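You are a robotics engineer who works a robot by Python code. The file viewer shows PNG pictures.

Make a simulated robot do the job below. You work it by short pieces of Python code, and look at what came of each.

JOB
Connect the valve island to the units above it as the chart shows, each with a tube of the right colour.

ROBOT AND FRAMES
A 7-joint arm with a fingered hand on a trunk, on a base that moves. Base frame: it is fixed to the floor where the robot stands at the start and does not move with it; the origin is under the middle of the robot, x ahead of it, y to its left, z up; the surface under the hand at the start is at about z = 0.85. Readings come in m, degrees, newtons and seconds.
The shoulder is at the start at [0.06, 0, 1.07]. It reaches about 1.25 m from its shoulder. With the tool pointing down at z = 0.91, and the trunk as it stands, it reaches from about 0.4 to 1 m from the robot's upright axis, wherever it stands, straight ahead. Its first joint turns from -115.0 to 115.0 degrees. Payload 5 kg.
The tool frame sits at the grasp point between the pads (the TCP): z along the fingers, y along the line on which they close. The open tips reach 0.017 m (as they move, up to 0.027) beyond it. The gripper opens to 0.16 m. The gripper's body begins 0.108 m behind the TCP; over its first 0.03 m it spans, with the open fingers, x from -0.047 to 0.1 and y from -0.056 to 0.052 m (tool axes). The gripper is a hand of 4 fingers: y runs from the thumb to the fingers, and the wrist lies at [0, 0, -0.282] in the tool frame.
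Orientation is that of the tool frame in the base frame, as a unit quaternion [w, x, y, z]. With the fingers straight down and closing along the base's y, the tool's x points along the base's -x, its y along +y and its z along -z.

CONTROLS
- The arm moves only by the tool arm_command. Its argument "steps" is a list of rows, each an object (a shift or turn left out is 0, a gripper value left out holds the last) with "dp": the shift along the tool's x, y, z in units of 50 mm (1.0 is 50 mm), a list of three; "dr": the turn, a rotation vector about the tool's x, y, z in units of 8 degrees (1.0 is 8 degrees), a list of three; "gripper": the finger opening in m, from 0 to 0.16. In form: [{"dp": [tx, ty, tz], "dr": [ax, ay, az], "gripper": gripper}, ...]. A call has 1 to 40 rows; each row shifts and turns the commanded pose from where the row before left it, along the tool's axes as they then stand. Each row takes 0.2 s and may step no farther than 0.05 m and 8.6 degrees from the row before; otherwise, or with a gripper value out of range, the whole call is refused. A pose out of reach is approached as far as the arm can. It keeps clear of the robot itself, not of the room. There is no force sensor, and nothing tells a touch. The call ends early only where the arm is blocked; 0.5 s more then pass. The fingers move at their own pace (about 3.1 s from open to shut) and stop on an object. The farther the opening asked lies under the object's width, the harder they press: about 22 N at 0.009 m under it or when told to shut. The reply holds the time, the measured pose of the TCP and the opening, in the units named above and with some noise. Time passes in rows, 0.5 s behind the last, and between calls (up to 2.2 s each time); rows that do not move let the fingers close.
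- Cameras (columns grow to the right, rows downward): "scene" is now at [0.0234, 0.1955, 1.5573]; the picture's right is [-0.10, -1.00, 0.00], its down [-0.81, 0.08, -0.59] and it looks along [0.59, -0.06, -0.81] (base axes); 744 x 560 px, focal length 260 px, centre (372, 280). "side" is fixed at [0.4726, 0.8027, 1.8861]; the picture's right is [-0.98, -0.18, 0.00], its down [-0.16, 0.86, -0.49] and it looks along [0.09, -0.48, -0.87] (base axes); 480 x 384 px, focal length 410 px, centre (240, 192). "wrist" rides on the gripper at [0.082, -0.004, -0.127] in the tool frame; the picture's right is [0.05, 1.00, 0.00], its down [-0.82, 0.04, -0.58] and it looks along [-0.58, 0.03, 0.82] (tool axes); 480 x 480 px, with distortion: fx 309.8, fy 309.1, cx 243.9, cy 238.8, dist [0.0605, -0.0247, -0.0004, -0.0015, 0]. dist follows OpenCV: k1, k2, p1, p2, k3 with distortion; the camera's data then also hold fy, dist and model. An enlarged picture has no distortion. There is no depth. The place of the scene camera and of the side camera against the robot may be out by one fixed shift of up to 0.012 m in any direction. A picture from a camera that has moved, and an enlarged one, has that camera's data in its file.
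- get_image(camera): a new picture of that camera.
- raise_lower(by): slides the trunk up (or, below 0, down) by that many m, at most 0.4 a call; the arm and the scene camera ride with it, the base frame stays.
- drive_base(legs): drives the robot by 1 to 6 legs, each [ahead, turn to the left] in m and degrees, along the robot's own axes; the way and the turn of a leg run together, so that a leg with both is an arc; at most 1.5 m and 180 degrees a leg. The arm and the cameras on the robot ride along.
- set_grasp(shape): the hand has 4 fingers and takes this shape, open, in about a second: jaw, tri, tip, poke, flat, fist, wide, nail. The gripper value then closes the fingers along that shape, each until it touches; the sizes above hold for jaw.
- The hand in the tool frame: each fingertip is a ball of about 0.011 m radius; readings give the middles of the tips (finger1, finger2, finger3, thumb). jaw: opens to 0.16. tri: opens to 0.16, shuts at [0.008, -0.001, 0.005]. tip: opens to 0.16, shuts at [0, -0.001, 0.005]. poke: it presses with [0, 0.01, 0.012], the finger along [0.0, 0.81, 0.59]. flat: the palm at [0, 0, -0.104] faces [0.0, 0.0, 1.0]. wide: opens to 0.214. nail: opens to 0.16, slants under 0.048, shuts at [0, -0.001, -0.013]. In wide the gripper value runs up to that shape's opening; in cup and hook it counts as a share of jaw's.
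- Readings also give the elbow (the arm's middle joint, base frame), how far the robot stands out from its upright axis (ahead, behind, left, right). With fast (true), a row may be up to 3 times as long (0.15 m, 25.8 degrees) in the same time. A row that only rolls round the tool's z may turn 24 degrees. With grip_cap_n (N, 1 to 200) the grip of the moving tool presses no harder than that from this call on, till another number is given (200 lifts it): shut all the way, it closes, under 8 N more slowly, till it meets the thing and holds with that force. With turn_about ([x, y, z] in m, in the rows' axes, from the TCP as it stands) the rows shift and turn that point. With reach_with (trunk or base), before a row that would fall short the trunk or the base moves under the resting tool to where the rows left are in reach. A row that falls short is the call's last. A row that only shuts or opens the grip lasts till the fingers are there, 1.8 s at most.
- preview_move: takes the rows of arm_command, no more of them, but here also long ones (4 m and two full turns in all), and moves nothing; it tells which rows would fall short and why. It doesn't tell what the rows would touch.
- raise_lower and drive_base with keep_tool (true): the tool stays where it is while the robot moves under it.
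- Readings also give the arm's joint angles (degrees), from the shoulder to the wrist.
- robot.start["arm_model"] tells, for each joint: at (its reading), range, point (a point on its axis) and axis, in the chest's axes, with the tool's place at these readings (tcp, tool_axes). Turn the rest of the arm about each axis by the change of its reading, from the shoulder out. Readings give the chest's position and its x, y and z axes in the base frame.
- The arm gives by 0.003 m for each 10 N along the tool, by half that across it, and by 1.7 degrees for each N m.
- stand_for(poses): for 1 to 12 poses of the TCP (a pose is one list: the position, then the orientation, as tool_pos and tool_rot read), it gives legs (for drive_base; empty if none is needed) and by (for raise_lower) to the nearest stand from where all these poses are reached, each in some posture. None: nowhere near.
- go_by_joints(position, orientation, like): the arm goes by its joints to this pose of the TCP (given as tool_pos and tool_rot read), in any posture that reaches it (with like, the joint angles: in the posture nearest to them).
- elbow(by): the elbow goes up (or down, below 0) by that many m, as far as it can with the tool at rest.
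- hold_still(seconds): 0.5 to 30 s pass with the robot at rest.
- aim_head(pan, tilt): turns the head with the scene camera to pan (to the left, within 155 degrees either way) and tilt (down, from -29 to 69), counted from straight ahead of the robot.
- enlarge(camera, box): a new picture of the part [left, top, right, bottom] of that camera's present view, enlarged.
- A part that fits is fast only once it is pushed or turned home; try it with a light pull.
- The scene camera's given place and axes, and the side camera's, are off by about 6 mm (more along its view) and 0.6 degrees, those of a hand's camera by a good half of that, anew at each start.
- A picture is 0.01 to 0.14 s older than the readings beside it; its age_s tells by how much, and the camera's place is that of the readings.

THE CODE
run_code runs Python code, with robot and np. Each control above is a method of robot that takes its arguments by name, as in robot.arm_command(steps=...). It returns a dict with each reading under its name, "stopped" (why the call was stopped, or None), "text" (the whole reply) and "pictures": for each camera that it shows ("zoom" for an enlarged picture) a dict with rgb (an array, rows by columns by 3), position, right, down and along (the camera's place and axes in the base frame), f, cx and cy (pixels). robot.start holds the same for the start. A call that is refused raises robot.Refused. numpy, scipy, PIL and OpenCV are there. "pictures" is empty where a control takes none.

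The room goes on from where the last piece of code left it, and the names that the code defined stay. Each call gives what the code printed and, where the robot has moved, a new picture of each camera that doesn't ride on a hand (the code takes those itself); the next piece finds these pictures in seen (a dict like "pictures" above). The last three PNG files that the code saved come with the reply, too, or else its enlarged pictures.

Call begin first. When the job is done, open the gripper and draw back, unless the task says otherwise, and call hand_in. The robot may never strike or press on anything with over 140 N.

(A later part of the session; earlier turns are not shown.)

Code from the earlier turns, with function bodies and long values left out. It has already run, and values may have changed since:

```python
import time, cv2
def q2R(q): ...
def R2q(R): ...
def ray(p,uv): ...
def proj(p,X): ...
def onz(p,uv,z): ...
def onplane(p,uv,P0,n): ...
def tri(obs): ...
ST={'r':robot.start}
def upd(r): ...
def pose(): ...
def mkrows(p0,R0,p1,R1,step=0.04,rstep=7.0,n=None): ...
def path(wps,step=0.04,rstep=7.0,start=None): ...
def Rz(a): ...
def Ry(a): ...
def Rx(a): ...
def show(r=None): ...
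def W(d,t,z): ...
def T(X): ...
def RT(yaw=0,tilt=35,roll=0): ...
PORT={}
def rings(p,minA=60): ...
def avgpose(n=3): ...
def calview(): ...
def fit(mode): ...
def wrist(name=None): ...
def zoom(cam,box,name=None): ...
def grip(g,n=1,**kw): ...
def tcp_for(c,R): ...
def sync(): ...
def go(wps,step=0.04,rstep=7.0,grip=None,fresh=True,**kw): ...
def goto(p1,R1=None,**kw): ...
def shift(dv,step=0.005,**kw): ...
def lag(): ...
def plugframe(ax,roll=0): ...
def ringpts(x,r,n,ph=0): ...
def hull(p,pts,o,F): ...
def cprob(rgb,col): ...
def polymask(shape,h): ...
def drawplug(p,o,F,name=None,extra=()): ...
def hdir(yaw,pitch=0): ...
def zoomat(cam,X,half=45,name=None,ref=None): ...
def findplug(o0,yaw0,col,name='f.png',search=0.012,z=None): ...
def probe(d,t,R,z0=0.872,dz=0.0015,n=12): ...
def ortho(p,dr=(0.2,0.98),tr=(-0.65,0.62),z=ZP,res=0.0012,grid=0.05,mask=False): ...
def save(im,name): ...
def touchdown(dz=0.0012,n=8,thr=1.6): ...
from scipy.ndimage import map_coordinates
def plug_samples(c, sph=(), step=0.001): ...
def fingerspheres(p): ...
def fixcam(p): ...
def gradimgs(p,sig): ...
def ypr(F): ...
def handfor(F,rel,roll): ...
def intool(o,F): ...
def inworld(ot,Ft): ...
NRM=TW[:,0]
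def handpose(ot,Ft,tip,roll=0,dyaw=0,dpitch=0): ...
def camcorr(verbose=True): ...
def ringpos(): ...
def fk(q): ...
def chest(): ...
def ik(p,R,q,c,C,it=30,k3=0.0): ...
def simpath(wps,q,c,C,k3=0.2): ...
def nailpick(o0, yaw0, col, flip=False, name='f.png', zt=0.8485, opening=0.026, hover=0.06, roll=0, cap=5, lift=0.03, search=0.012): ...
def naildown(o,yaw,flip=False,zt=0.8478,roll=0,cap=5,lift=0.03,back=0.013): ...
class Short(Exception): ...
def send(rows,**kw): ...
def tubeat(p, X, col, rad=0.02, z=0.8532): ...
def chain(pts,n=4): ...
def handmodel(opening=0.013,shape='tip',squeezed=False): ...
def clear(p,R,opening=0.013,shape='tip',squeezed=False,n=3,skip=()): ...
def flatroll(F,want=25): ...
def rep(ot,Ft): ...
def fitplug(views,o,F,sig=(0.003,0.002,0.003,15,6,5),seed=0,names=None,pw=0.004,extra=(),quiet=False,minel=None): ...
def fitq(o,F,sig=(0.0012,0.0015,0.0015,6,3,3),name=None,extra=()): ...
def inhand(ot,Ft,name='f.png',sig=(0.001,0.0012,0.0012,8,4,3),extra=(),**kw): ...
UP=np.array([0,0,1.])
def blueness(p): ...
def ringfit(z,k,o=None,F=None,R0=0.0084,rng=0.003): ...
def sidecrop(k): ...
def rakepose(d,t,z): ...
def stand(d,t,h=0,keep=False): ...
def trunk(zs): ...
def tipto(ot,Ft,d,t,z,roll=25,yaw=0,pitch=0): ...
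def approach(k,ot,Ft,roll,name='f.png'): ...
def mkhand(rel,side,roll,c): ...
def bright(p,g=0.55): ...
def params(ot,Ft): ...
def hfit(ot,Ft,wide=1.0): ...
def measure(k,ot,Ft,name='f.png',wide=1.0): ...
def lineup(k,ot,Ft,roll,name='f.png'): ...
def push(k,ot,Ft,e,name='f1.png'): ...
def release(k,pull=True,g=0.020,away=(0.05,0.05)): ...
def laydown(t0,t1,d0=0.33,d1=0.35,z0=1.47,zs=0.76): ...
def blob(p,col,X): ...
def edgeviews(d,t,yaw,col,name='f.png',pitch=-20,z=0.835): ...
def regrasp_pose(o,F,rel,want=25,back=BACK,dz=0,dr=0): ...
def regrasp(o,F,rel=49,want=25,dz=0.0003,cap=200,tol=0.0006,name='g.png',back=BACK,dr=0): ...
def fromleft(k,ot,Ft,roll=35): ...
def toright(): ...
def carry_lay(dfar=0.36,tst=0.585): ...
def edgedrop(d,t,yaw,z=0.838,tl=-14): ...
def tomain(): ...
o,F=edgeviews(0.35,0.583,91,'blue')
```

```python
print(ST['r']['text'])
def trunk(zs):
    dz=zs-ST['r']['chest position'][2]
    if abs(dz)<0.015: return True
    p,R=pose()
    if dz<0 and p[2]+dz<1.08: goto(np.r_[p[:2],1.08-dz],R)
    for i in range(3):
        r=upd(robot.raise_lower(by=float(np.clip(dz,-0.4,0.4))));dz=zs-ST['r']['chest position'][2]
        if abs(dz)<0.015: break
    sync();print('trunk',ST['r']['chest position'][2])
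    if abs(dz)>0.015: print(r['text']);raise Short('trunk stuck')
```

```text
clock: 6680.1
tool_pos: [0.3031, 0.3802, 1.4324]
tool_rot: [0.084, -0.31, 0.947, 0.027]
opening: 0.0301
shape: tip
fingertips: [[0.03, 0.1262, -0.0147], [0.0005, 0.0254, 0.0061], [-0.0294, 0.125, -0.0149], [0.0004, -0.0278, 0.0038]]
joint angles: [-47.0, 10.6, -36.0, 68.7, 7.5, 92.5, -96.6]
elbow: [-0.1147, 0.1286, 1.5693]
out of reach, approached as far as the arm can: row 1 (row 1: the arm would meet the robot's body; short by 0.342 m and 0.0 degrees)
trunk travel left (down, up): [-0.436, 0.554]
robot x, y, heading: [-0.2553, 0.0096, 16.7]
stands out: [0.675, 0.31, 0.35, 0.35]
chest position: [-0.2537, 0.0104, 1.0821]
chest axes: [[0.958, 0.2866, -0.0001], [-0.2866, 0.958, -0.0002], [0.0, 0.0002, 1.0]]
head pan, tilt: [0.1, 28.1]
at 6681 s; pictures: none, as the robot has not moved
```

```python
goto(W(0.42,0.05,1.44),RT(0,10));upd(robot.elbow(by=0.1));show()
trunk(0.74);show()
go([(W(0.40,0.30,1.10),RT(25,10)),(W(0.38,0.52,1.0),RT(70,10))])
o,F=edgeviews(0.35,0.583,91,'blue')
print(flatroll(F),clear(*regrasp_pose(o,F,49)[:2],0.026))
```

```text
clock 6682.8; tool_pos [0.3897, 0.1655, 1.4398]; tool_rot [0.087, -0.143, 0.986, 0.012]; opening 0.0301; joint angles [-31.6, 10.8, -44.5, 68.2, 9.6, 94.0, -99.9]; elbow [-0.0921, 0.0985, 1.5652]; chest position [-0.2533, 0.0107, 1.0811]; 
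trunk 1.0644
clock: 6685.1
tool_pos: [0.3907, 0.1668, 1.4241]
tool_rot: [0.087, -0.143, 0.986, 0.012]
opening: 0.0301
shape: tip
fingertips: [[0.03, 0.1262, -0.0147], [0.0005, 0.0254, 0.0061], [-0.0294, 0.125, -0.0149], [0.0004, -0.0278, 0.0038]]
joint angles: [-32.5, 11.0, -45.8, 68.2, 9.9, 94.1, -100.2]
elbow: [-0.0933, 0.0982, 1.5519]
out of reach, approached as far as the arm can: row 1 (row 1: the arm would meet the robot's body; short by 0.326 m and 0.0 degrees)
trunk travel left (down, up): [-0.42, 0.57]
robot x, y, heading: [-0.2553, 0.0096, 16.7]
stands out: [0.702, 0.31, 0.35, 0.35]
chest position: [-0.2543, 0.0107, 1.0644]
chest axes: [[0.958, 0.2866, -0.0002], [-0.2866, 0.958, -0.0001], [0.0002, 0.0002, 1.0]]
head pan, tilt: [0.1, 28.1]
Traceback (most recent call last):
  File "code92", line 2, in <module>
    trunk(0.74);show()
    ~~~~~^^^^^^
  File "code91", line 11, in trunk
    if abs(dz)>0.015: print(r['text']);raise Short('trunk stuck')
                                       ^^^^^^^^^^^^^^^^^^^^^^^^^^
Short: trunk stuck
at 6685 s; pictures: scene, side
```

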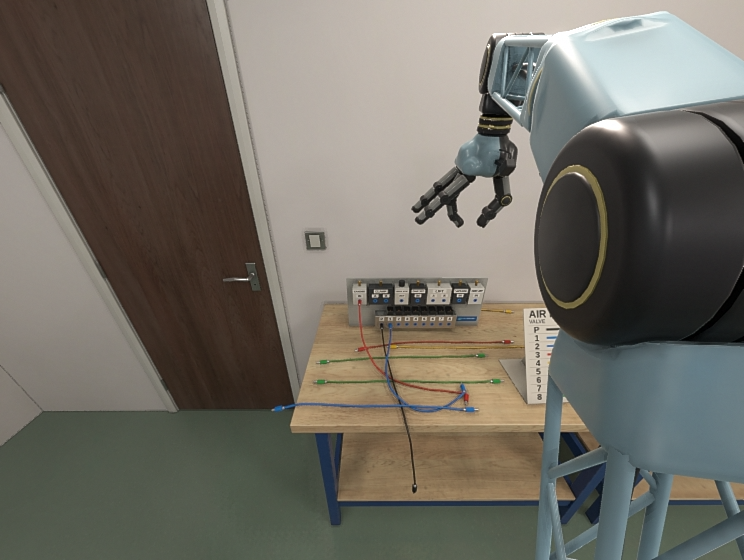

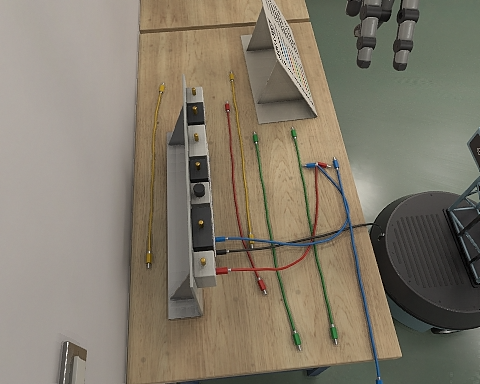

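```python
def home(z=None,d=0.42,t=0.08):
    z=z or max(1.12,pose()[0][2])
    upd(robot.go_by_joints(position=list(W(d,t,z)),orientation=R2q(RT(0,10)),like=[0,10,0,75,0,85,-88]));sync();show()
home(1.43);trunk(0.74)
go([(W(0.40,0.30,1.10),RT(25,10)),(W(0.38,0.52,1.0),RT(70,10))])
o,F=edgeviews(0.35,0.583,91,'blue')
print(flatroll(F),clear(*regrasp_pose(o,F,49)[:2],0.026))
```

```text
clock 6688.4; tool_pos [0.3808, 0.1941, 1.4293]; tool_rot [0.087, -0.142, 0.986, 0.011]; opening 0.0301; joint angles [1.1, 8.4, 0.9, 67.3, -0.3, 94.3, -90.0]; elbow [-0.085, 0.0602, 1.5506]; chest position [-0.2545, 0.0106, 1.0644]; 
trunk 0.7398
clock 6699.0; tool_pos [0.1972, 0.674, 0.8859]; tool_rot [0.003, 0.715, -0.606, -0.348]; opening 0.0337; joint angles [-6.5, 34.5, 36.6, 70.7, 21.2, 78.2, -139.3]; elbow [0.0796, 0.1739, 1.1312]; chest position [-0.254, 0.0103, 0.7392]; 
blob [0.3537 0.5861 0.8349] [0.0019 0.0019]
fit [0.3527 0.5948 0.8287] [ 86.9 -21.7  10.5] score 0.356
40.5 [(-16.3, 'thumb', 'table'), (38.2, 'palm', 'table'), (44.3, 'cam', 'table')]
at 6699 s; pictures: scene, side, f.png
```

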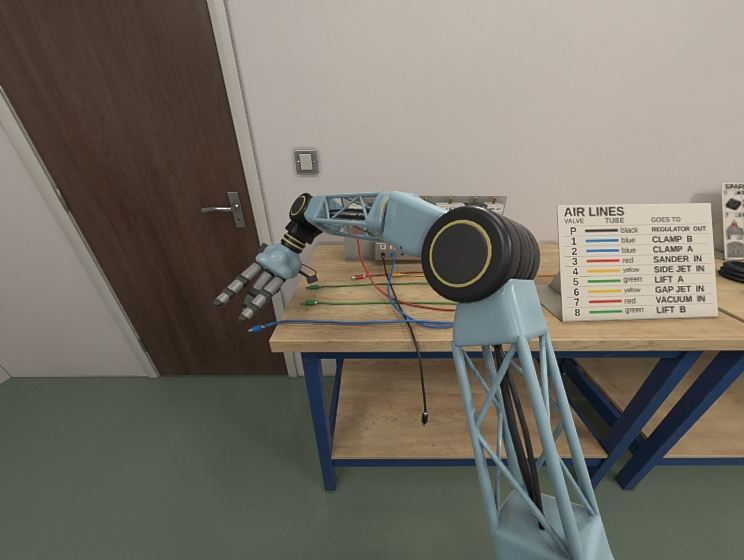

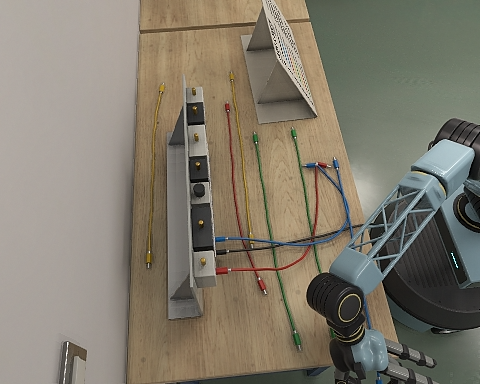

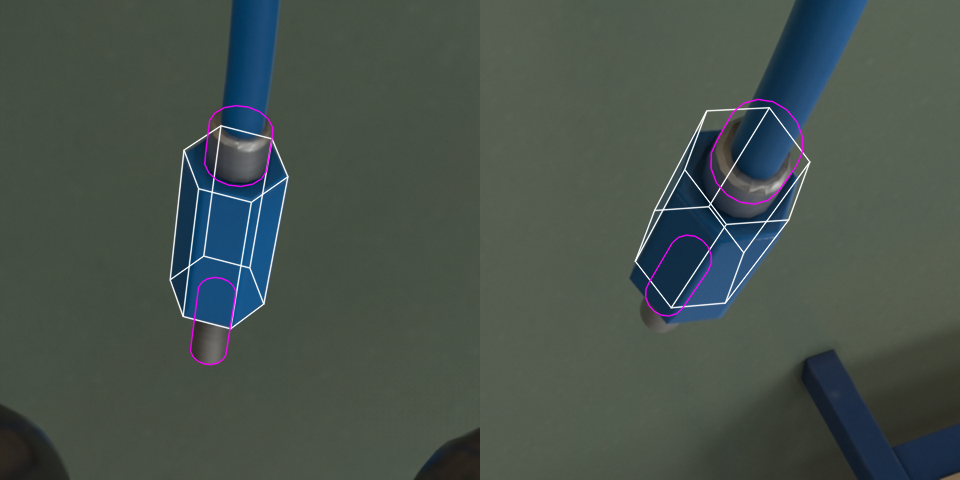

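```python
def align_views(ws,bs,X):
    out=[]
    for w_,b in zip(ws,bs):
        o_,d_=ray(w_,b);w_=dict(w_);dv=X-(o_+d_*((X-o_)@d_));w_['position']=w_['position']+dv;w_['tp']=w_['tp']+dv;out.append(w_)
    return out
def edgeviews(d,t,yaw,col,name='f.png',pitch=-20,z=0.835):
    X=W(d,t,z);a=hdir(yaw);l=np.cross(UP,a)
    goto(X+[0,0,0.08],RT(yaw,3),grip=0.034);w1=zoomat('wrist',X,50)
    b1=blob(w1,col,X) if col!='black' else None
    if b1 is not None: X=onz(w1,b1,z)
    goto(X+[0,0,0.05]-l*0.025+a*0.005,RT(yaw,33,25));w2=zoomat('wrist',X,55);show()
    b2=blob(w2,col,X) if col!='black' else None;ws=[w1,w2]
    if b1 is not None and b2 is not None:
        X,e=tri([(w1,b1),(w2,b2)]);print('blob',T(X),np.round(e,4));ws=align_views(ws,[b1,b2],X)
    return fitplug(ws,X+hdir(yaw,pitch)*0.013,plugframe(hdir(yaw,pitch)),sig=(0.003,0.003,0.003,25,10,8),names=name,pw=0.002)
def chooseroll(o,F,rel=49,prefer=20):
    best=[]
    for want in (-50,-20,10,40):
        for dr in (0,-4,4,-8,8,-11):
            p,R,up=regrasp_pose(o,F,rel,want,dr=dr);c=clear(p,R,0.026,n=1)[0];rl=flatroll(F,want)+dr
            if c[0]>4: best.append((abs(dr)*3+abs(rl-prefer)*0.3-min(c[0],10),want,dr,round(rl),c))
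    best.sort();print('roll choice',best[0][1:]);return best[0][1],best[0][2]
want,dr=chooseroll(o,F)
ot,Ft=regrasp(o,F,want=want,dr=dr)
fromleft('2',ot,Ft)
ot,Ft,e=lineup('2',ot,Ft,35)
```

```text
roll choice (-20, 0, -20, (14.6, 'finger', 'table'))
[(14.8, 'finger', 'table'), (22.3, 'idleR', 'table'), (32.4, 'thumb', 'table')]
  centre err axial 1.0 side -1.1 up -1.1 [ 87.  -20.7   8.7] lag [0.5 0.4 2. ] fit 0.65
  centre err axial 0.0 side -0.2 up 0.5 [ 86.9 -20.6   8.7] lag [-0.1  0.4  0.6] fit 0.68
closed 0.0104
in hand t=6706 op 0.0104: rel 47.7 side -1.6 roll 25 pinch at [-19.   -0.9  -0.8] tip [-22.7   0.3  28.9]
[(np.float64(60.0), np.float64(-131.0), 47), (np.float64(57.0), np.float64(-113.0), 57), (np.float64(51.0), np.float64(-112.0), 51), (np.float64(30.0), np.float64(-124.0), 30), (np.float64(24.0), np.float64(-123.0), 24)] [(30.5, 'thumb', 'table')]
clock 6714.0; tool_pos [0.5691, 0.3308, 0.9048]; tool_rot [0.348, -0.012, 0.876, 0.333]; opening 0.0103; joint angles [22.2, 16.5, 22.3, 99.4, 58.6, 24.0, -124.9]; elbow [-0.0169, 0.0276, 1.2079]; chest position [-0.2532, 0.0113, 0.7399]; 
clear [(6.7, 'thumb', 'island'), (7.3, 'finger', 'island')] [(2.4, 'idleF', 'units')]
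 tip [-11.1   0.3   1.5] yp [ 0.2 -1.5] ring [-0.4 -0.3] 29 0.72 lag [-1.1 -0.2  1.2] fit 0.69 rel 46.2 side -1.9 up -0.8
 tip [-3.2  0.6 -0.4] yp [ 0.3 -1.5] ring [-0.5 -0. ] 34 0.72 lag [-0.8  0.1  1.1] fit 0.69 rel 46.2 side -1.8 up -0.8
 tip [-3.8 -0.7 -0.5] yp [ 0.2 -1.4] ring [ 0.3 -0.4] 33 0.72 lag [-1.4  0.3  0.2] fit 0.69 rel 46.1 side -1.8 up -0.8
 tip [-3.   0.5  0.3] yp [ 0.3 -1.5] ring [ 0.  -0.9] 32 0.73 lag [-0.6  0.6  0.2] fit 0.68 rel 46.1 side -1.8 up -0.8
 tip [-2.7 -0.5  0.1] yp [ 0.2 -1.4] ring [0.4 0. ] 32 0.73 lag [-0.2  0.5  1.1] fit 0.69 rel 46.1 side -1.8 up -0.8
at 6723 s; pictures: scene, side, g.png, f.png
```

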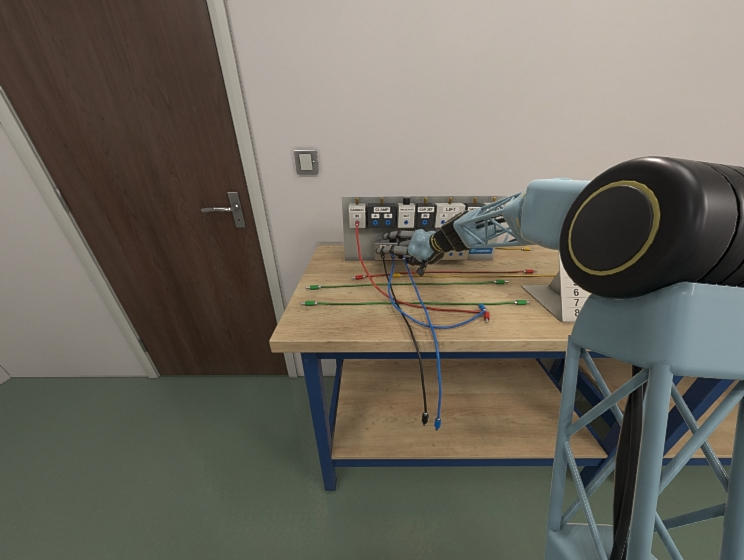

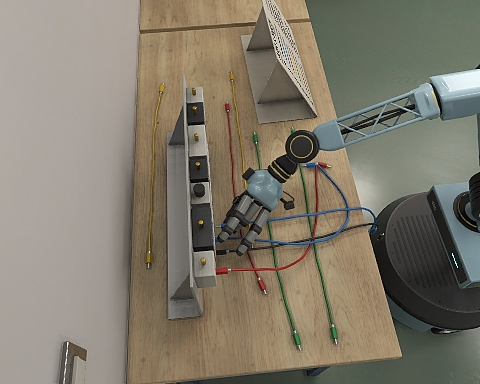

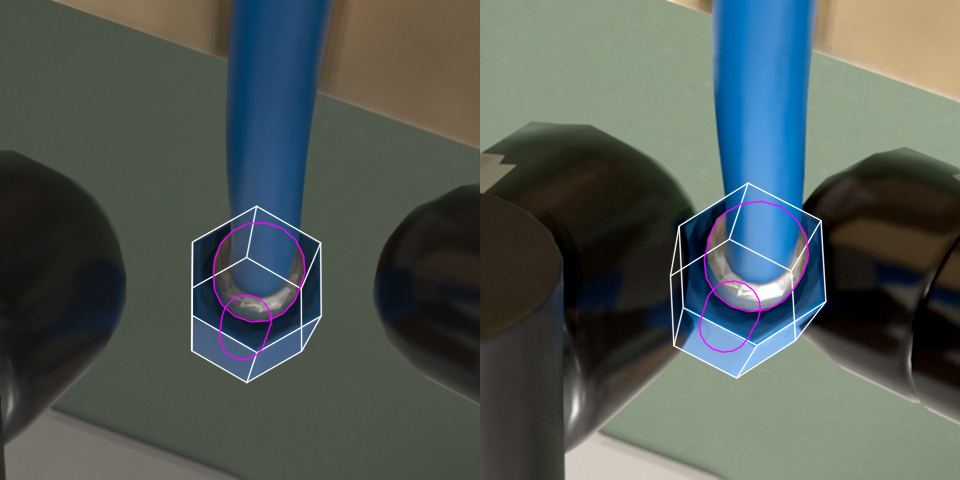

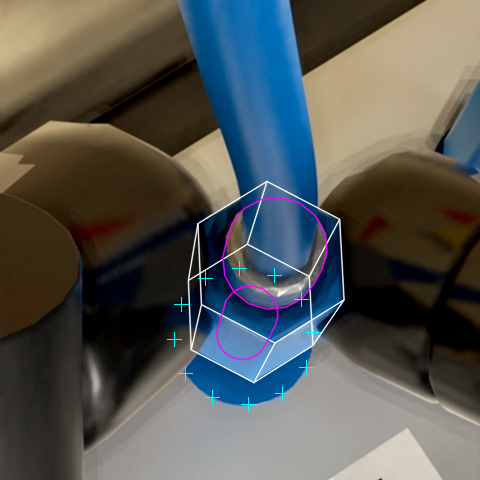

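```python
def release(k,g=0.020,away=(0.05,0.05)):
    dl=lag()[0][0]-ST['l0'];d0=T(pose()[0])[0]
    shift(W(dl/1000-0.0018,0,0),step=0.002);dl=lag()[0][0]-ST['l0']
    if dl<1.0: shift(W(max(-0.0025,(dl-1.6)/1000),0,0),step=0.002)
    print('pull lag',(lag()[0][0]-ST['l0']).round(1),'came back',((d0-T(pose()[0])[0])*1000).round(1))
    shift(W(0.003,0,0));grip(g,1)
    p,R=ST['cmd'];up=np.cross(NRM,R[:,1]);up/=np.linalg.norm(up)
    shift(-NRM*0.012+up*0.012,step=0.006);shift(-NRM*away[0]+up*away[1],step=0.02)
import io,contextlib
def quiet(f,*a,tail=3,**kw):
    b=io.StringIO()
    try:
        with contextlib.redirect_stdout(b): return f(*a,**kw)
    finally: print('\n'.join(b.getvalue().split('\n')[-tail-1:]),end='')
ot,Ft,ok=quiet(push,'2',ot,Ft,e,name=None,tail=5)
if ok:
    release('2');goto(W(0.54,0.08,1.02),RT(0,30,10));zoomat('side',PORT['2']-NRM*0.02,32,'z1.png')
    goto(W(0.42,0.12,1.05),RT(0,-15),grip=0.12);grip(0.12);wa=wrist();save(ortho(wa,(0.2,0.62),(-0.15,0.40),res=0.0008,grid=0.05),'m1.png')
```

```text
tip [10.   0.   0.2] yp [-0.1 -0. ] ring [-0.6 -0.4] 28 0.65 lag [-3.2 -0.2  0.1] fit 0.68 rel 44.7 side -1.4 up -0.8
 tip [10.9  0.1  0.3] yp [ 0.  -0.5] ring [ 1.1 -0.7] 26 0.64 lag [-4.3  1.6  0.2] fit 0.69 rel 45.1 side -1.6 up -0.8
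 tip [12.4 -0.1  0.4] yp [ 0.  -0.8] ring [ 0.5 -2. ] 22 0.64 lag [-4.8  0.8 -0.6] fit 0.67 rel 45.4 side -1.7 up -0.8
 tip [14.4  0.1  0.3] yp [-0.1 -0.2] ring [ 0.5 -0.2] 22 0.68 lag [-4.8  1.   0.9] fit 0.67 rel 44.8 side -1.5 up -0.8
seated
pull lag 1.6 came back 1.3
clock 6741.4; tool_pos [0.3741, 0.2339, 1.0507]; tool_rot [-0.113, -0.142, 0.983, -0.014]; opening 0.1172; joint angles [0.4, 22.2, 5.3, 55.7, -0.5, 115.2, -85.2]; elbow [0.0226, 0.096, 1.1849]; chest position [-0.2544, 0.0105, 0.7404]; 
Traceback (most recent call last):
  File "code95", line 18, in <module>
    goto(W(0.42,0.12,1.05),RT(0,-15),grip=0.12);grip(0.12);wa=wrist();save(ortho(wa,(0.2,0.62),(-0.15,0.40),res=0.0008,grid=0.05),'m1.png')
    ~~~~^^^^^^^^^^^^^^^^^^^^^^^^^^^^^^^^^^^^^^^
  File "code21", line 13, in goto
    def goto(p1,R1=None,**kw): return go([(p1,R1)],**kw)
                                      ~~^^^^^^^^^^^^^^^^
  File "code21", line 8, in go
    r=send(rows,**kw);p,R=wps[-1]
  File "code44", line 7, in send
    sync();show();raise Short(str(r['stopped'])+' | '+' '.join(l for l in r['text'].split('\n') if 'reach' in l or 'block' in l))
                  ^^^^^^^^^^^^^^^^^^^^^^^^^^^^^^^^^^^^^^^^^^^^^^^^^^^^^^^^^^^^^^^^^^^^^^^^^^^^^^^^^^^^^^^^^^^^^^^^^^^^^^^^^^^^^^^
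Short: None | out of reach, approached as far as the arm can: row 7 (row 7: joint 6 at its end (1 is at the shoulder); short by 0.005 m and 2.0 degrees)
at 6741 s; pictures: scene, side, z1.png
```

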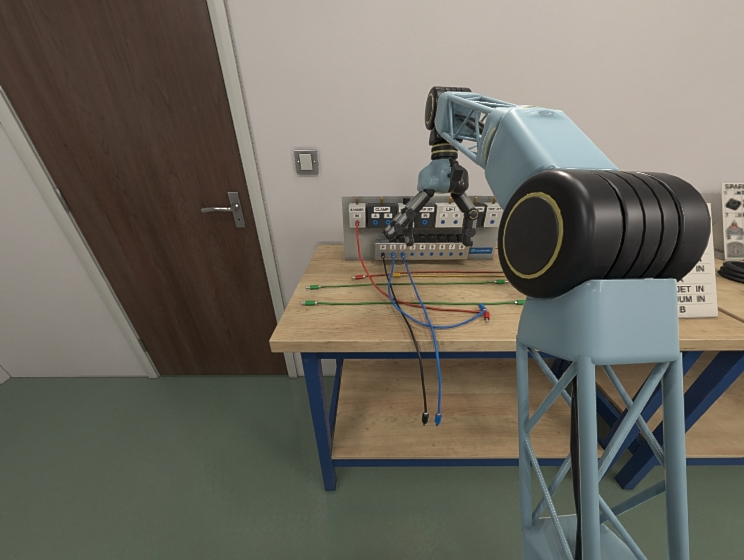

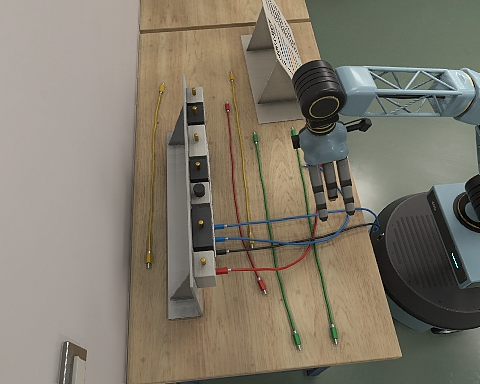

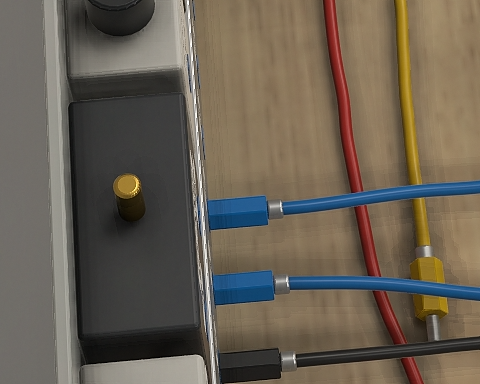

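```python
def push(k,ot,Ft,e,name=None):
    l0=lag()[0][0]
    shift(W(0.004-e[0],-e[1]*0.5,-e[2]*0.5),step=0.002)
    ot,Ft,e=measure(k,ot,Ft,name)
    if e[0]<0.0018 and lag()[0][0]-l0<-2.2 or np.hypot(e[1],e[2])>0.0016:
        print('NOT IN');shift(W(-0.007,0,0));return ot,Ft,False
    ok=False
    for i in range(10):
        o,F=inworld(ot,Ft);a=T(F[:,0]);lat=np.clip(a*0.03*0.6,-0.0015,0.0015);e0=e[0]
        shift(W(0.003 if e[0]<0.009 else 0.002,lat[1],lat[2]),step=0.002)
        ot,Ft,e=measure(k,ot,Ft,name);dl=lag()[0][0]-l0
        if e[0]>0.0135 and dl<-4.5 and e[0]-e0<0.001: ok=True;break
        if dl<-7.0: ok=e[0]>0.0135;break
    print('seated' if ok else 'STALLED');ST['l0']=l0
    return ot,Ft,ok
goto(W(0.42,0.12,1.02),RT(0,-10));wa=wrist();save(ortho(wa,(0.25,0.62),(-0.15,0.40),res=0.0008,grid=0.05),'m1.png')
```

```text
at 6742 s; pictures: scene, side, m1.png
```

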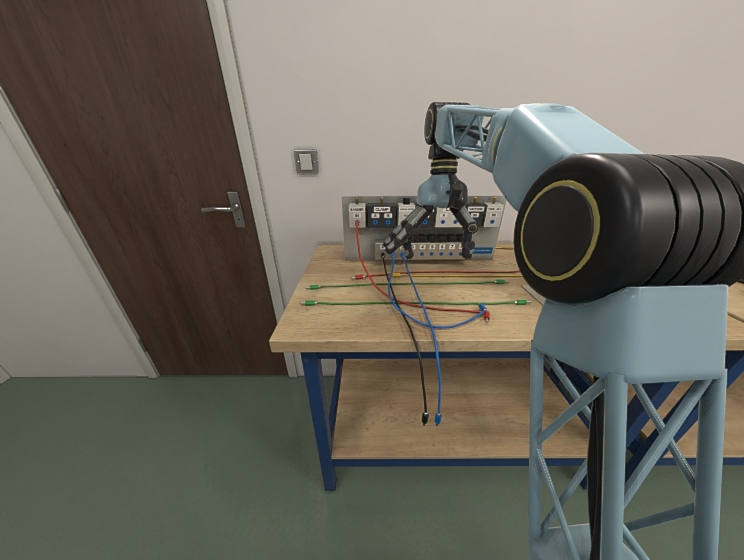

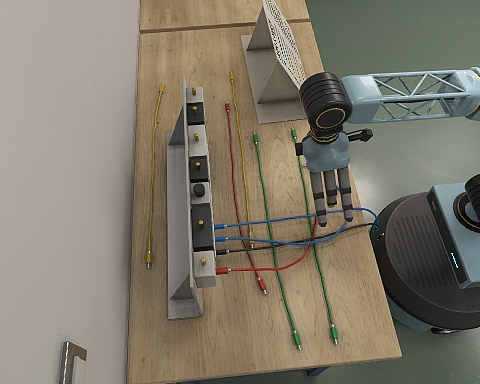

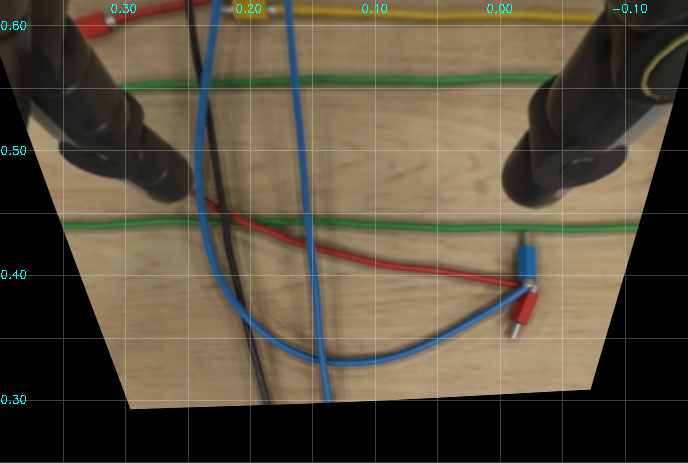

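```python
def tube3d(views,X,n,col,rad=0.07,res=0.0007):
    n=np.array(n,float)/np.linalg.norm(n);u=np.cross(UP,n);u/=np.linalg.norm(u);v=np.cross(n,u)
    g=np.arange(-rad,rad,res);A,B=np.meshgrid(g,g);P=X+A[...,None]*u+B[...,None]*v;m=np.ones(A.shape)
    for p in views:
        uv=proj(p,P.reshape(-1,3))-0.5;m*=map_coordinates(cprob(p['rgb'],col),[uv[:,1],uv[:,0]],order=1).reshape(A.shape)
    m*=P[...,2]>0.845 if T(X)[0]>0.29 else 1
    nn,lab,st,cen=cv2.connectedComponentsWithStats((m>0.35).astype(np.uint8))
    out=[X+(c[0]*res-rad)*u+(c[1]*res-rad)*v for c,s in zip(cen[1:],st[1:]) if s[4]>8];out.sort(key=lambda x:np.linalg.norm(x-X))
    return out
upd(robot.set_grasp(shape='nail'));grip(0.04,1)
vs=[]
for t in (0.22,0.38):
    goto(W(0.52,t,1.06),RT(0,5));vs.append(zoomat('wrist',W(0.52,0.29,0.92),130))
for d in (0.60,0.56,0.53,0.50,0.48): print(d,[T(x) for x in tube3d(vs,W(d,0.3,0.93),NRM,'red',0.09)])
save(np.hstack([v['rgb'] for v in vs]),'z1.png');show()
```

```text
0.6 [array([0.6   , 0.2833, 0.8739]), array([0.6   , 0.3269, 0.8554])]
0.56 [array([0.56  , 0.3123, 0.9209]), array([0.56  , 0.3217, 0.9471]), array([0.56  , 0.3276, 0.925 ])]
0.53 [array([0.53  , 0.3067, 0.9242]), array([0.53  , 0.2943, 1.0136])]
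0.5 [array([0.5   , 0.2862, 0.8976])]
0.48 [array([0.48  , 0.2682, 0.8811])]
clock 6750.0; tool_pos [0.3939, 0.509, 1.06]; tool_rot [0.042, -0.144, 0.989, 0.005]; opening 0.0396; joint angles [-21.0, 37.8, 8.1, 27.4, -7.9, 110.5, -65.7]; elbow [0.07, 0.2404, 1.1092]; chest position [-0.2545, 0.0106, 0.7404];
at 6750 s; pictures: scene, side, z1.png
```

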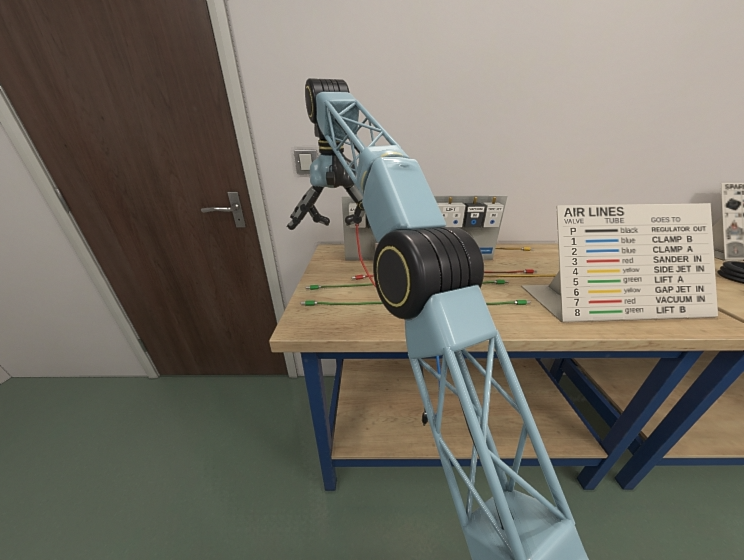

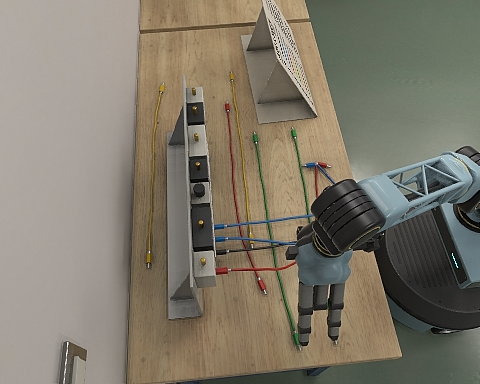

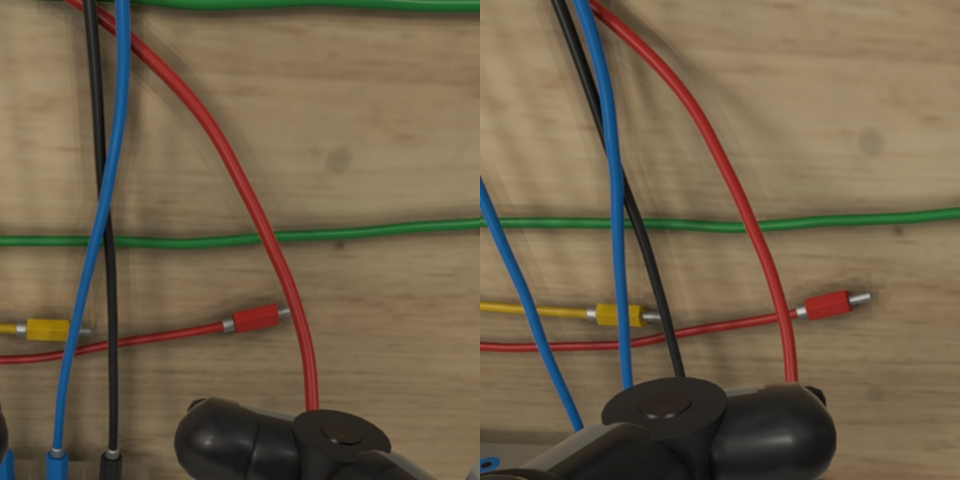

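```python
goto(W(0.46,0.25,1.08),RT(10,15))
upd(robot.raise_lower(by=0.14));sync()
Rr=RT(28,35);X=W(0.535,0.309,0.928)
goto(X-Rr[:,2]*0.05,Rr,grip=0.04);wa=wrist('w.png')
goto(X+Rr[:,2]*0.036,Rr,step=0.015)
grip(0.002,2,grip_cap_n=5);wa=wrist('w2.png');show()
```

```text
clock 6760.5; tool_pos [0.4418, 0.4603, 0.896]; tool_rot [0.276, -0.359, 0.884, 0.113]; opening 0.0; joint angles [-6.4, 19.0, 10.5, 103.6, 9.0, 23.8, -109.3]; elbow [-0.0139, 0.1158, 1.3355]; chest position [-0.2537, 0.0093, 0.8793];
at 6760 s; pictures: scene, side, w.png, w2.png
```

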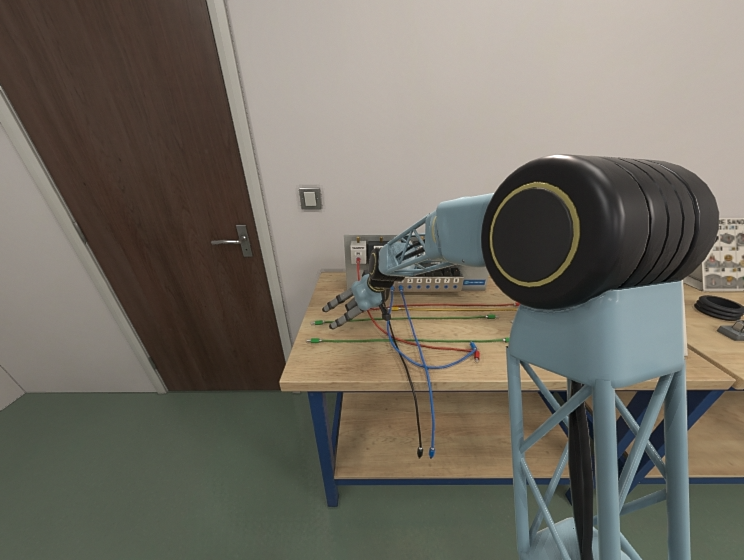

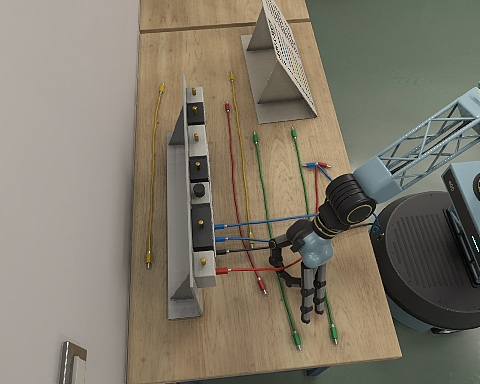

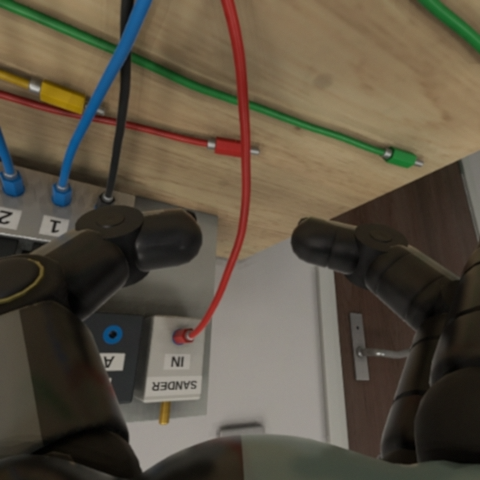

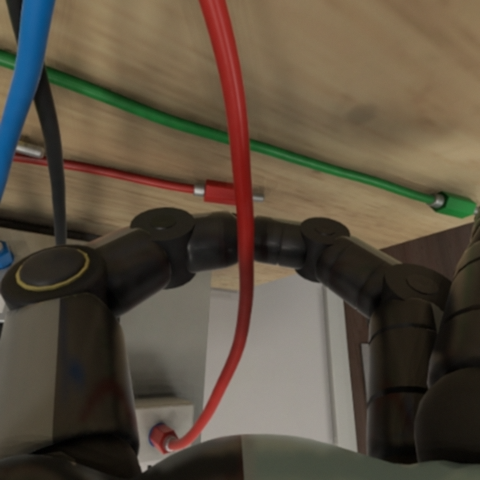

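```python
go([(W(0.52,0.40,0.94),RT(20,20)),(W(0.46,0.48,0.97),RT(0,5)),(W(0.40,0.51,0.98),RT(-15,0))],step=0.015)
save(zoom('side',[180,130,420,384])['rgb'],'z1.png');show()
```

```text
clock 6765.5; tool_pos [0.2413, 0.6011, 0.9817]; tool_rot [0.0, -0.009, 1.0, 0.003]; opening 0.0; joint angles [-26.2, 26.8, 14.9, 74.7, -6.6, 79.0, -33.7]; elbow [-0.0112, 0.2135, 1.3065]; chest position [-0.2538, 0.0093, 0.8795];
at 6766 s; pictures: scene, side, z1.png
```

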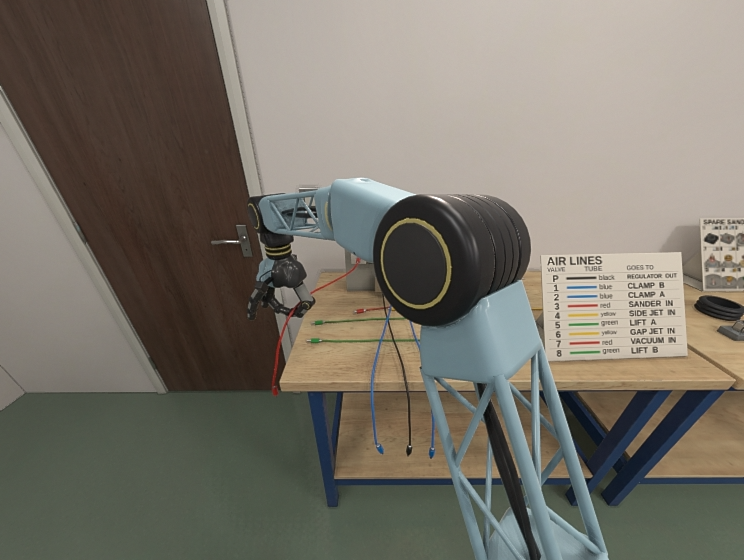

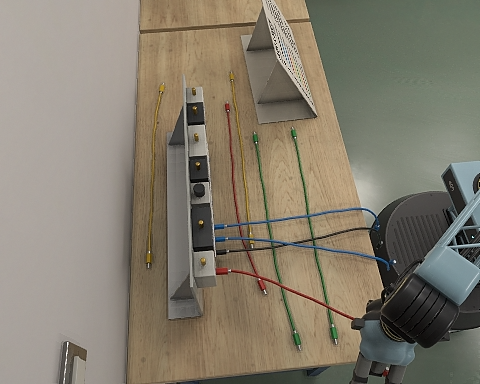

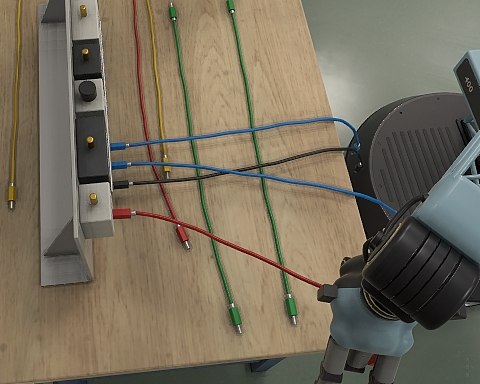

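```python
go([(W(0.36,0.45,0.96),RT(-15,0)),(W(0.34,0.44,0.875),RT(-15,0))],step=0.012)
grip(0.04,2,grip_cap_n=200);shift(W(0,0,-0.012));shift(W(0,0,0.12),step=0.02)
goto(W(0.36,0.10,1.15),RT(0,10));upd(robot.set_grasp(shape='tip'));grip(0.034,1)
upd(robot.hold_still(seconds=2))
zs=zoom('scene',[280,340,480,490],'z1.png');zd=zoom('side',[300,190,460,384],'z2.png')
```

```text
at 6786 s; pictures: scene, side, z1.png, z2.png
```

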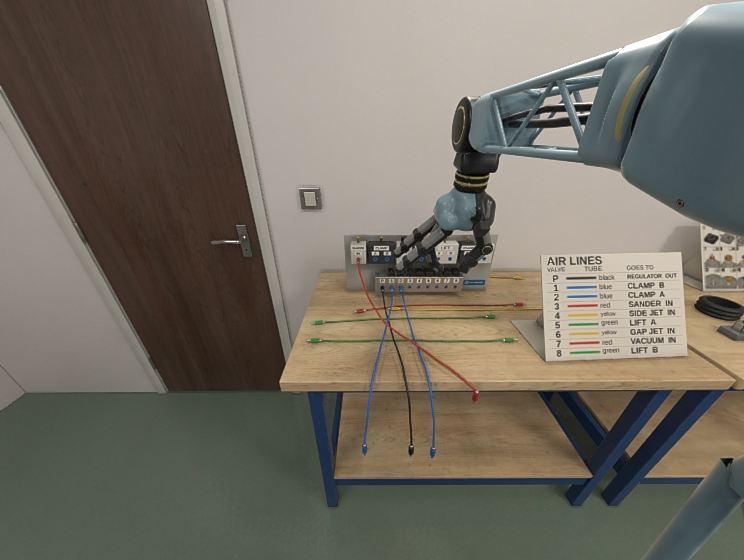

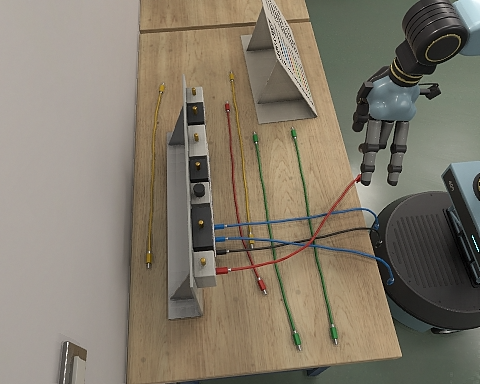

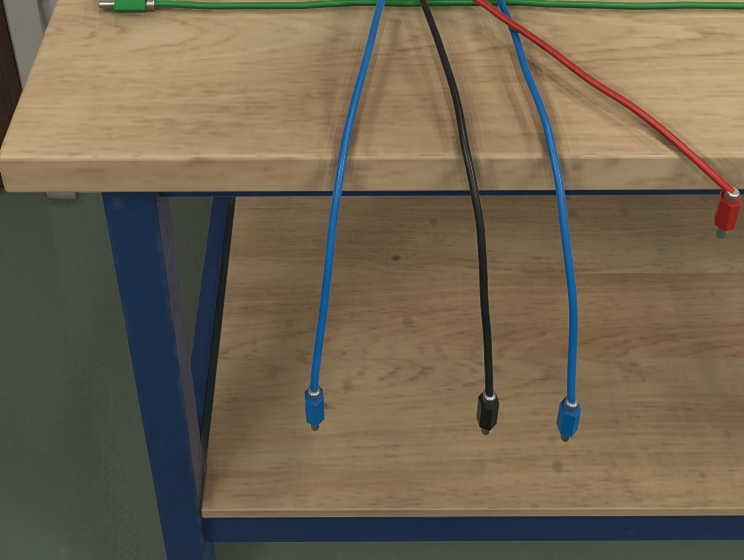

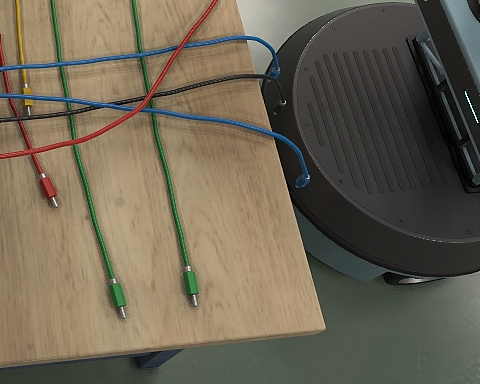

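```python
upd(robot.set_grasp(shape='nail'));grip(0.026,1)
go([(W(0.36,0.10,1.05),RT(-70,0)),(W(0.34,0.10,0.94),RT(-133,0))]);show()
wa=wrist();save(ortho(wa,(0.24,0.44),(-0.02,0.22),res=0.0005,grid=0.025,z=0.853),'m1.png')
X,h=tubeat(wa,W(0.315,0.075,0.853),'red',0.018)
```

```text
clock 6794.1; tool_pos [0.299, 0.1911, 0.9407]; tool_rot [-0.003, 0.852, 0.524, 0.0]; opening 0.0253; joint angles [-3.4, 4.8, -2.0, 109.6, 0.7, 65.8, 44.6]; elbow [-0.1171, 0.0554, 1.3744]; chest position [-0.2537, 0.0092, 0.8795]; 
tube [0.3183 0.072 ] heading -132.6 spread [10.1  1.5]
at 6794 s; pictures: scene, side, m1.png
```

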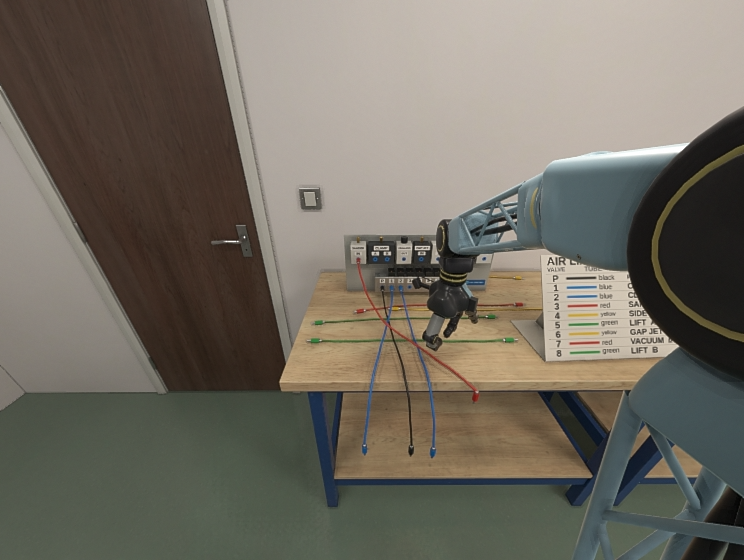

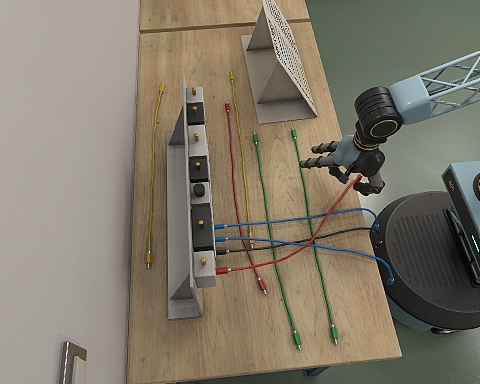

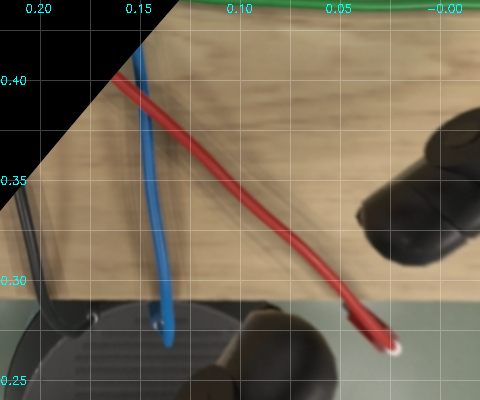

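```python
X,h=tubeat(wa,W(0.308,0.062,0.853),'red',0.015,z=0.855)
if h>0: h-=180
naildown(X,h,roll=2,back=0,lift=0.07)
wa=wrist('w.png')
go([(W(0.29,0.12,0.96),RT(-145,0)),(W(0.24,0.28,0.96),RT(-172,0)),(W(0.24,0.42,0.95),RT(-190,0))],step=0.02);show();wa=wrist('w2.png')
```

```text
tube [0.3083 0.0617] heading -135.6 spread [8.6 1.4]
nail pick: lag [-0.4 -0.9  2.3] opening 0.0001 0.0001
clock 6806.5; tool_pos [0.1158, 0.473, 0.9503]; tool_rot [-0.003, 0.999, 0.053, -0.002]; opening 0.0001; joint angles [-22.0, 7.0, 17.7, 106.1, -2.0, 67.1, 140.9]; elbow [-0.1273, 0.1014, 1.3692]; chest position [-0.2537, 0.0093, 0.8795];
at 6807 s; pictures: scene, side, w.png, w2.png
```

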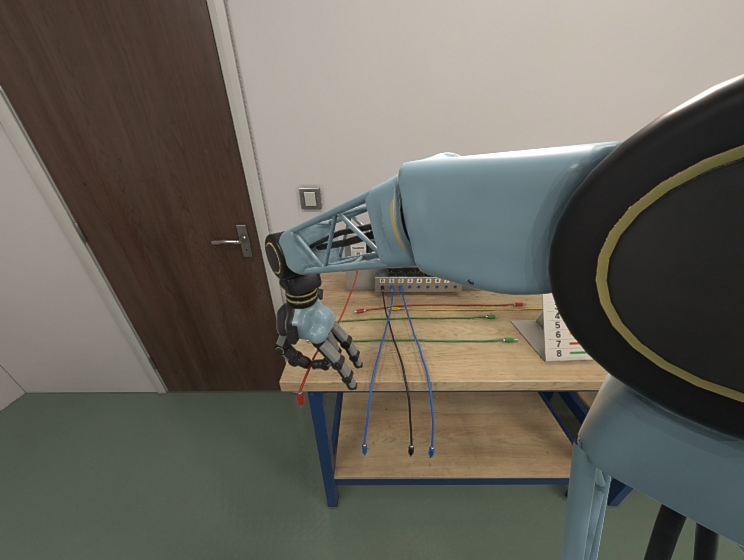

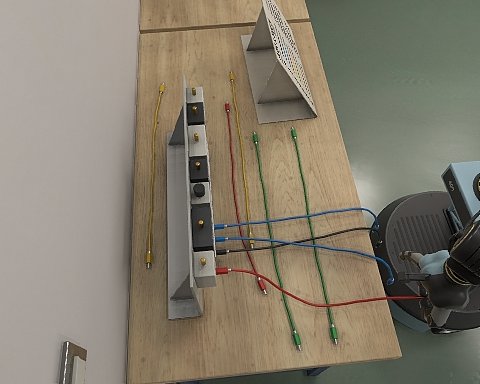

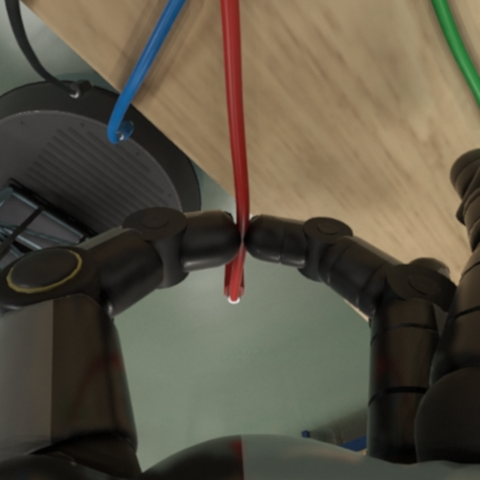

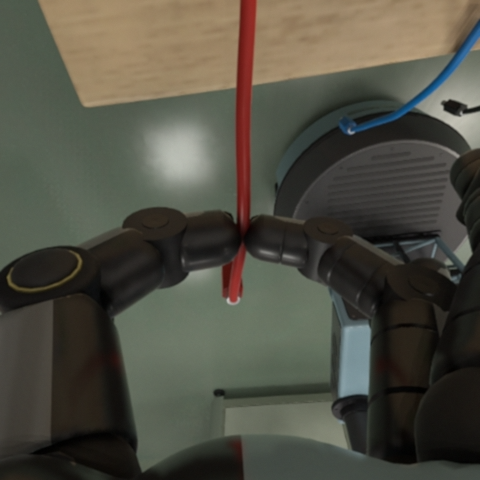

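```python
go([(W(0.235,0.425,0.87),RT(-188,-8)),(W(0.235,0.425,0.832),RT(-188,-18))],step=0.012)
grip(0.04,2,grip_cap_n=200);wa=wrist('w.png')
goto(W(0.23,0.425,0.92),RT(-188,-10),step=0.012);wa=wrist('w2.png')
```

```text
at 6817 s; pictures: scene, side, w.png, w2.png
```

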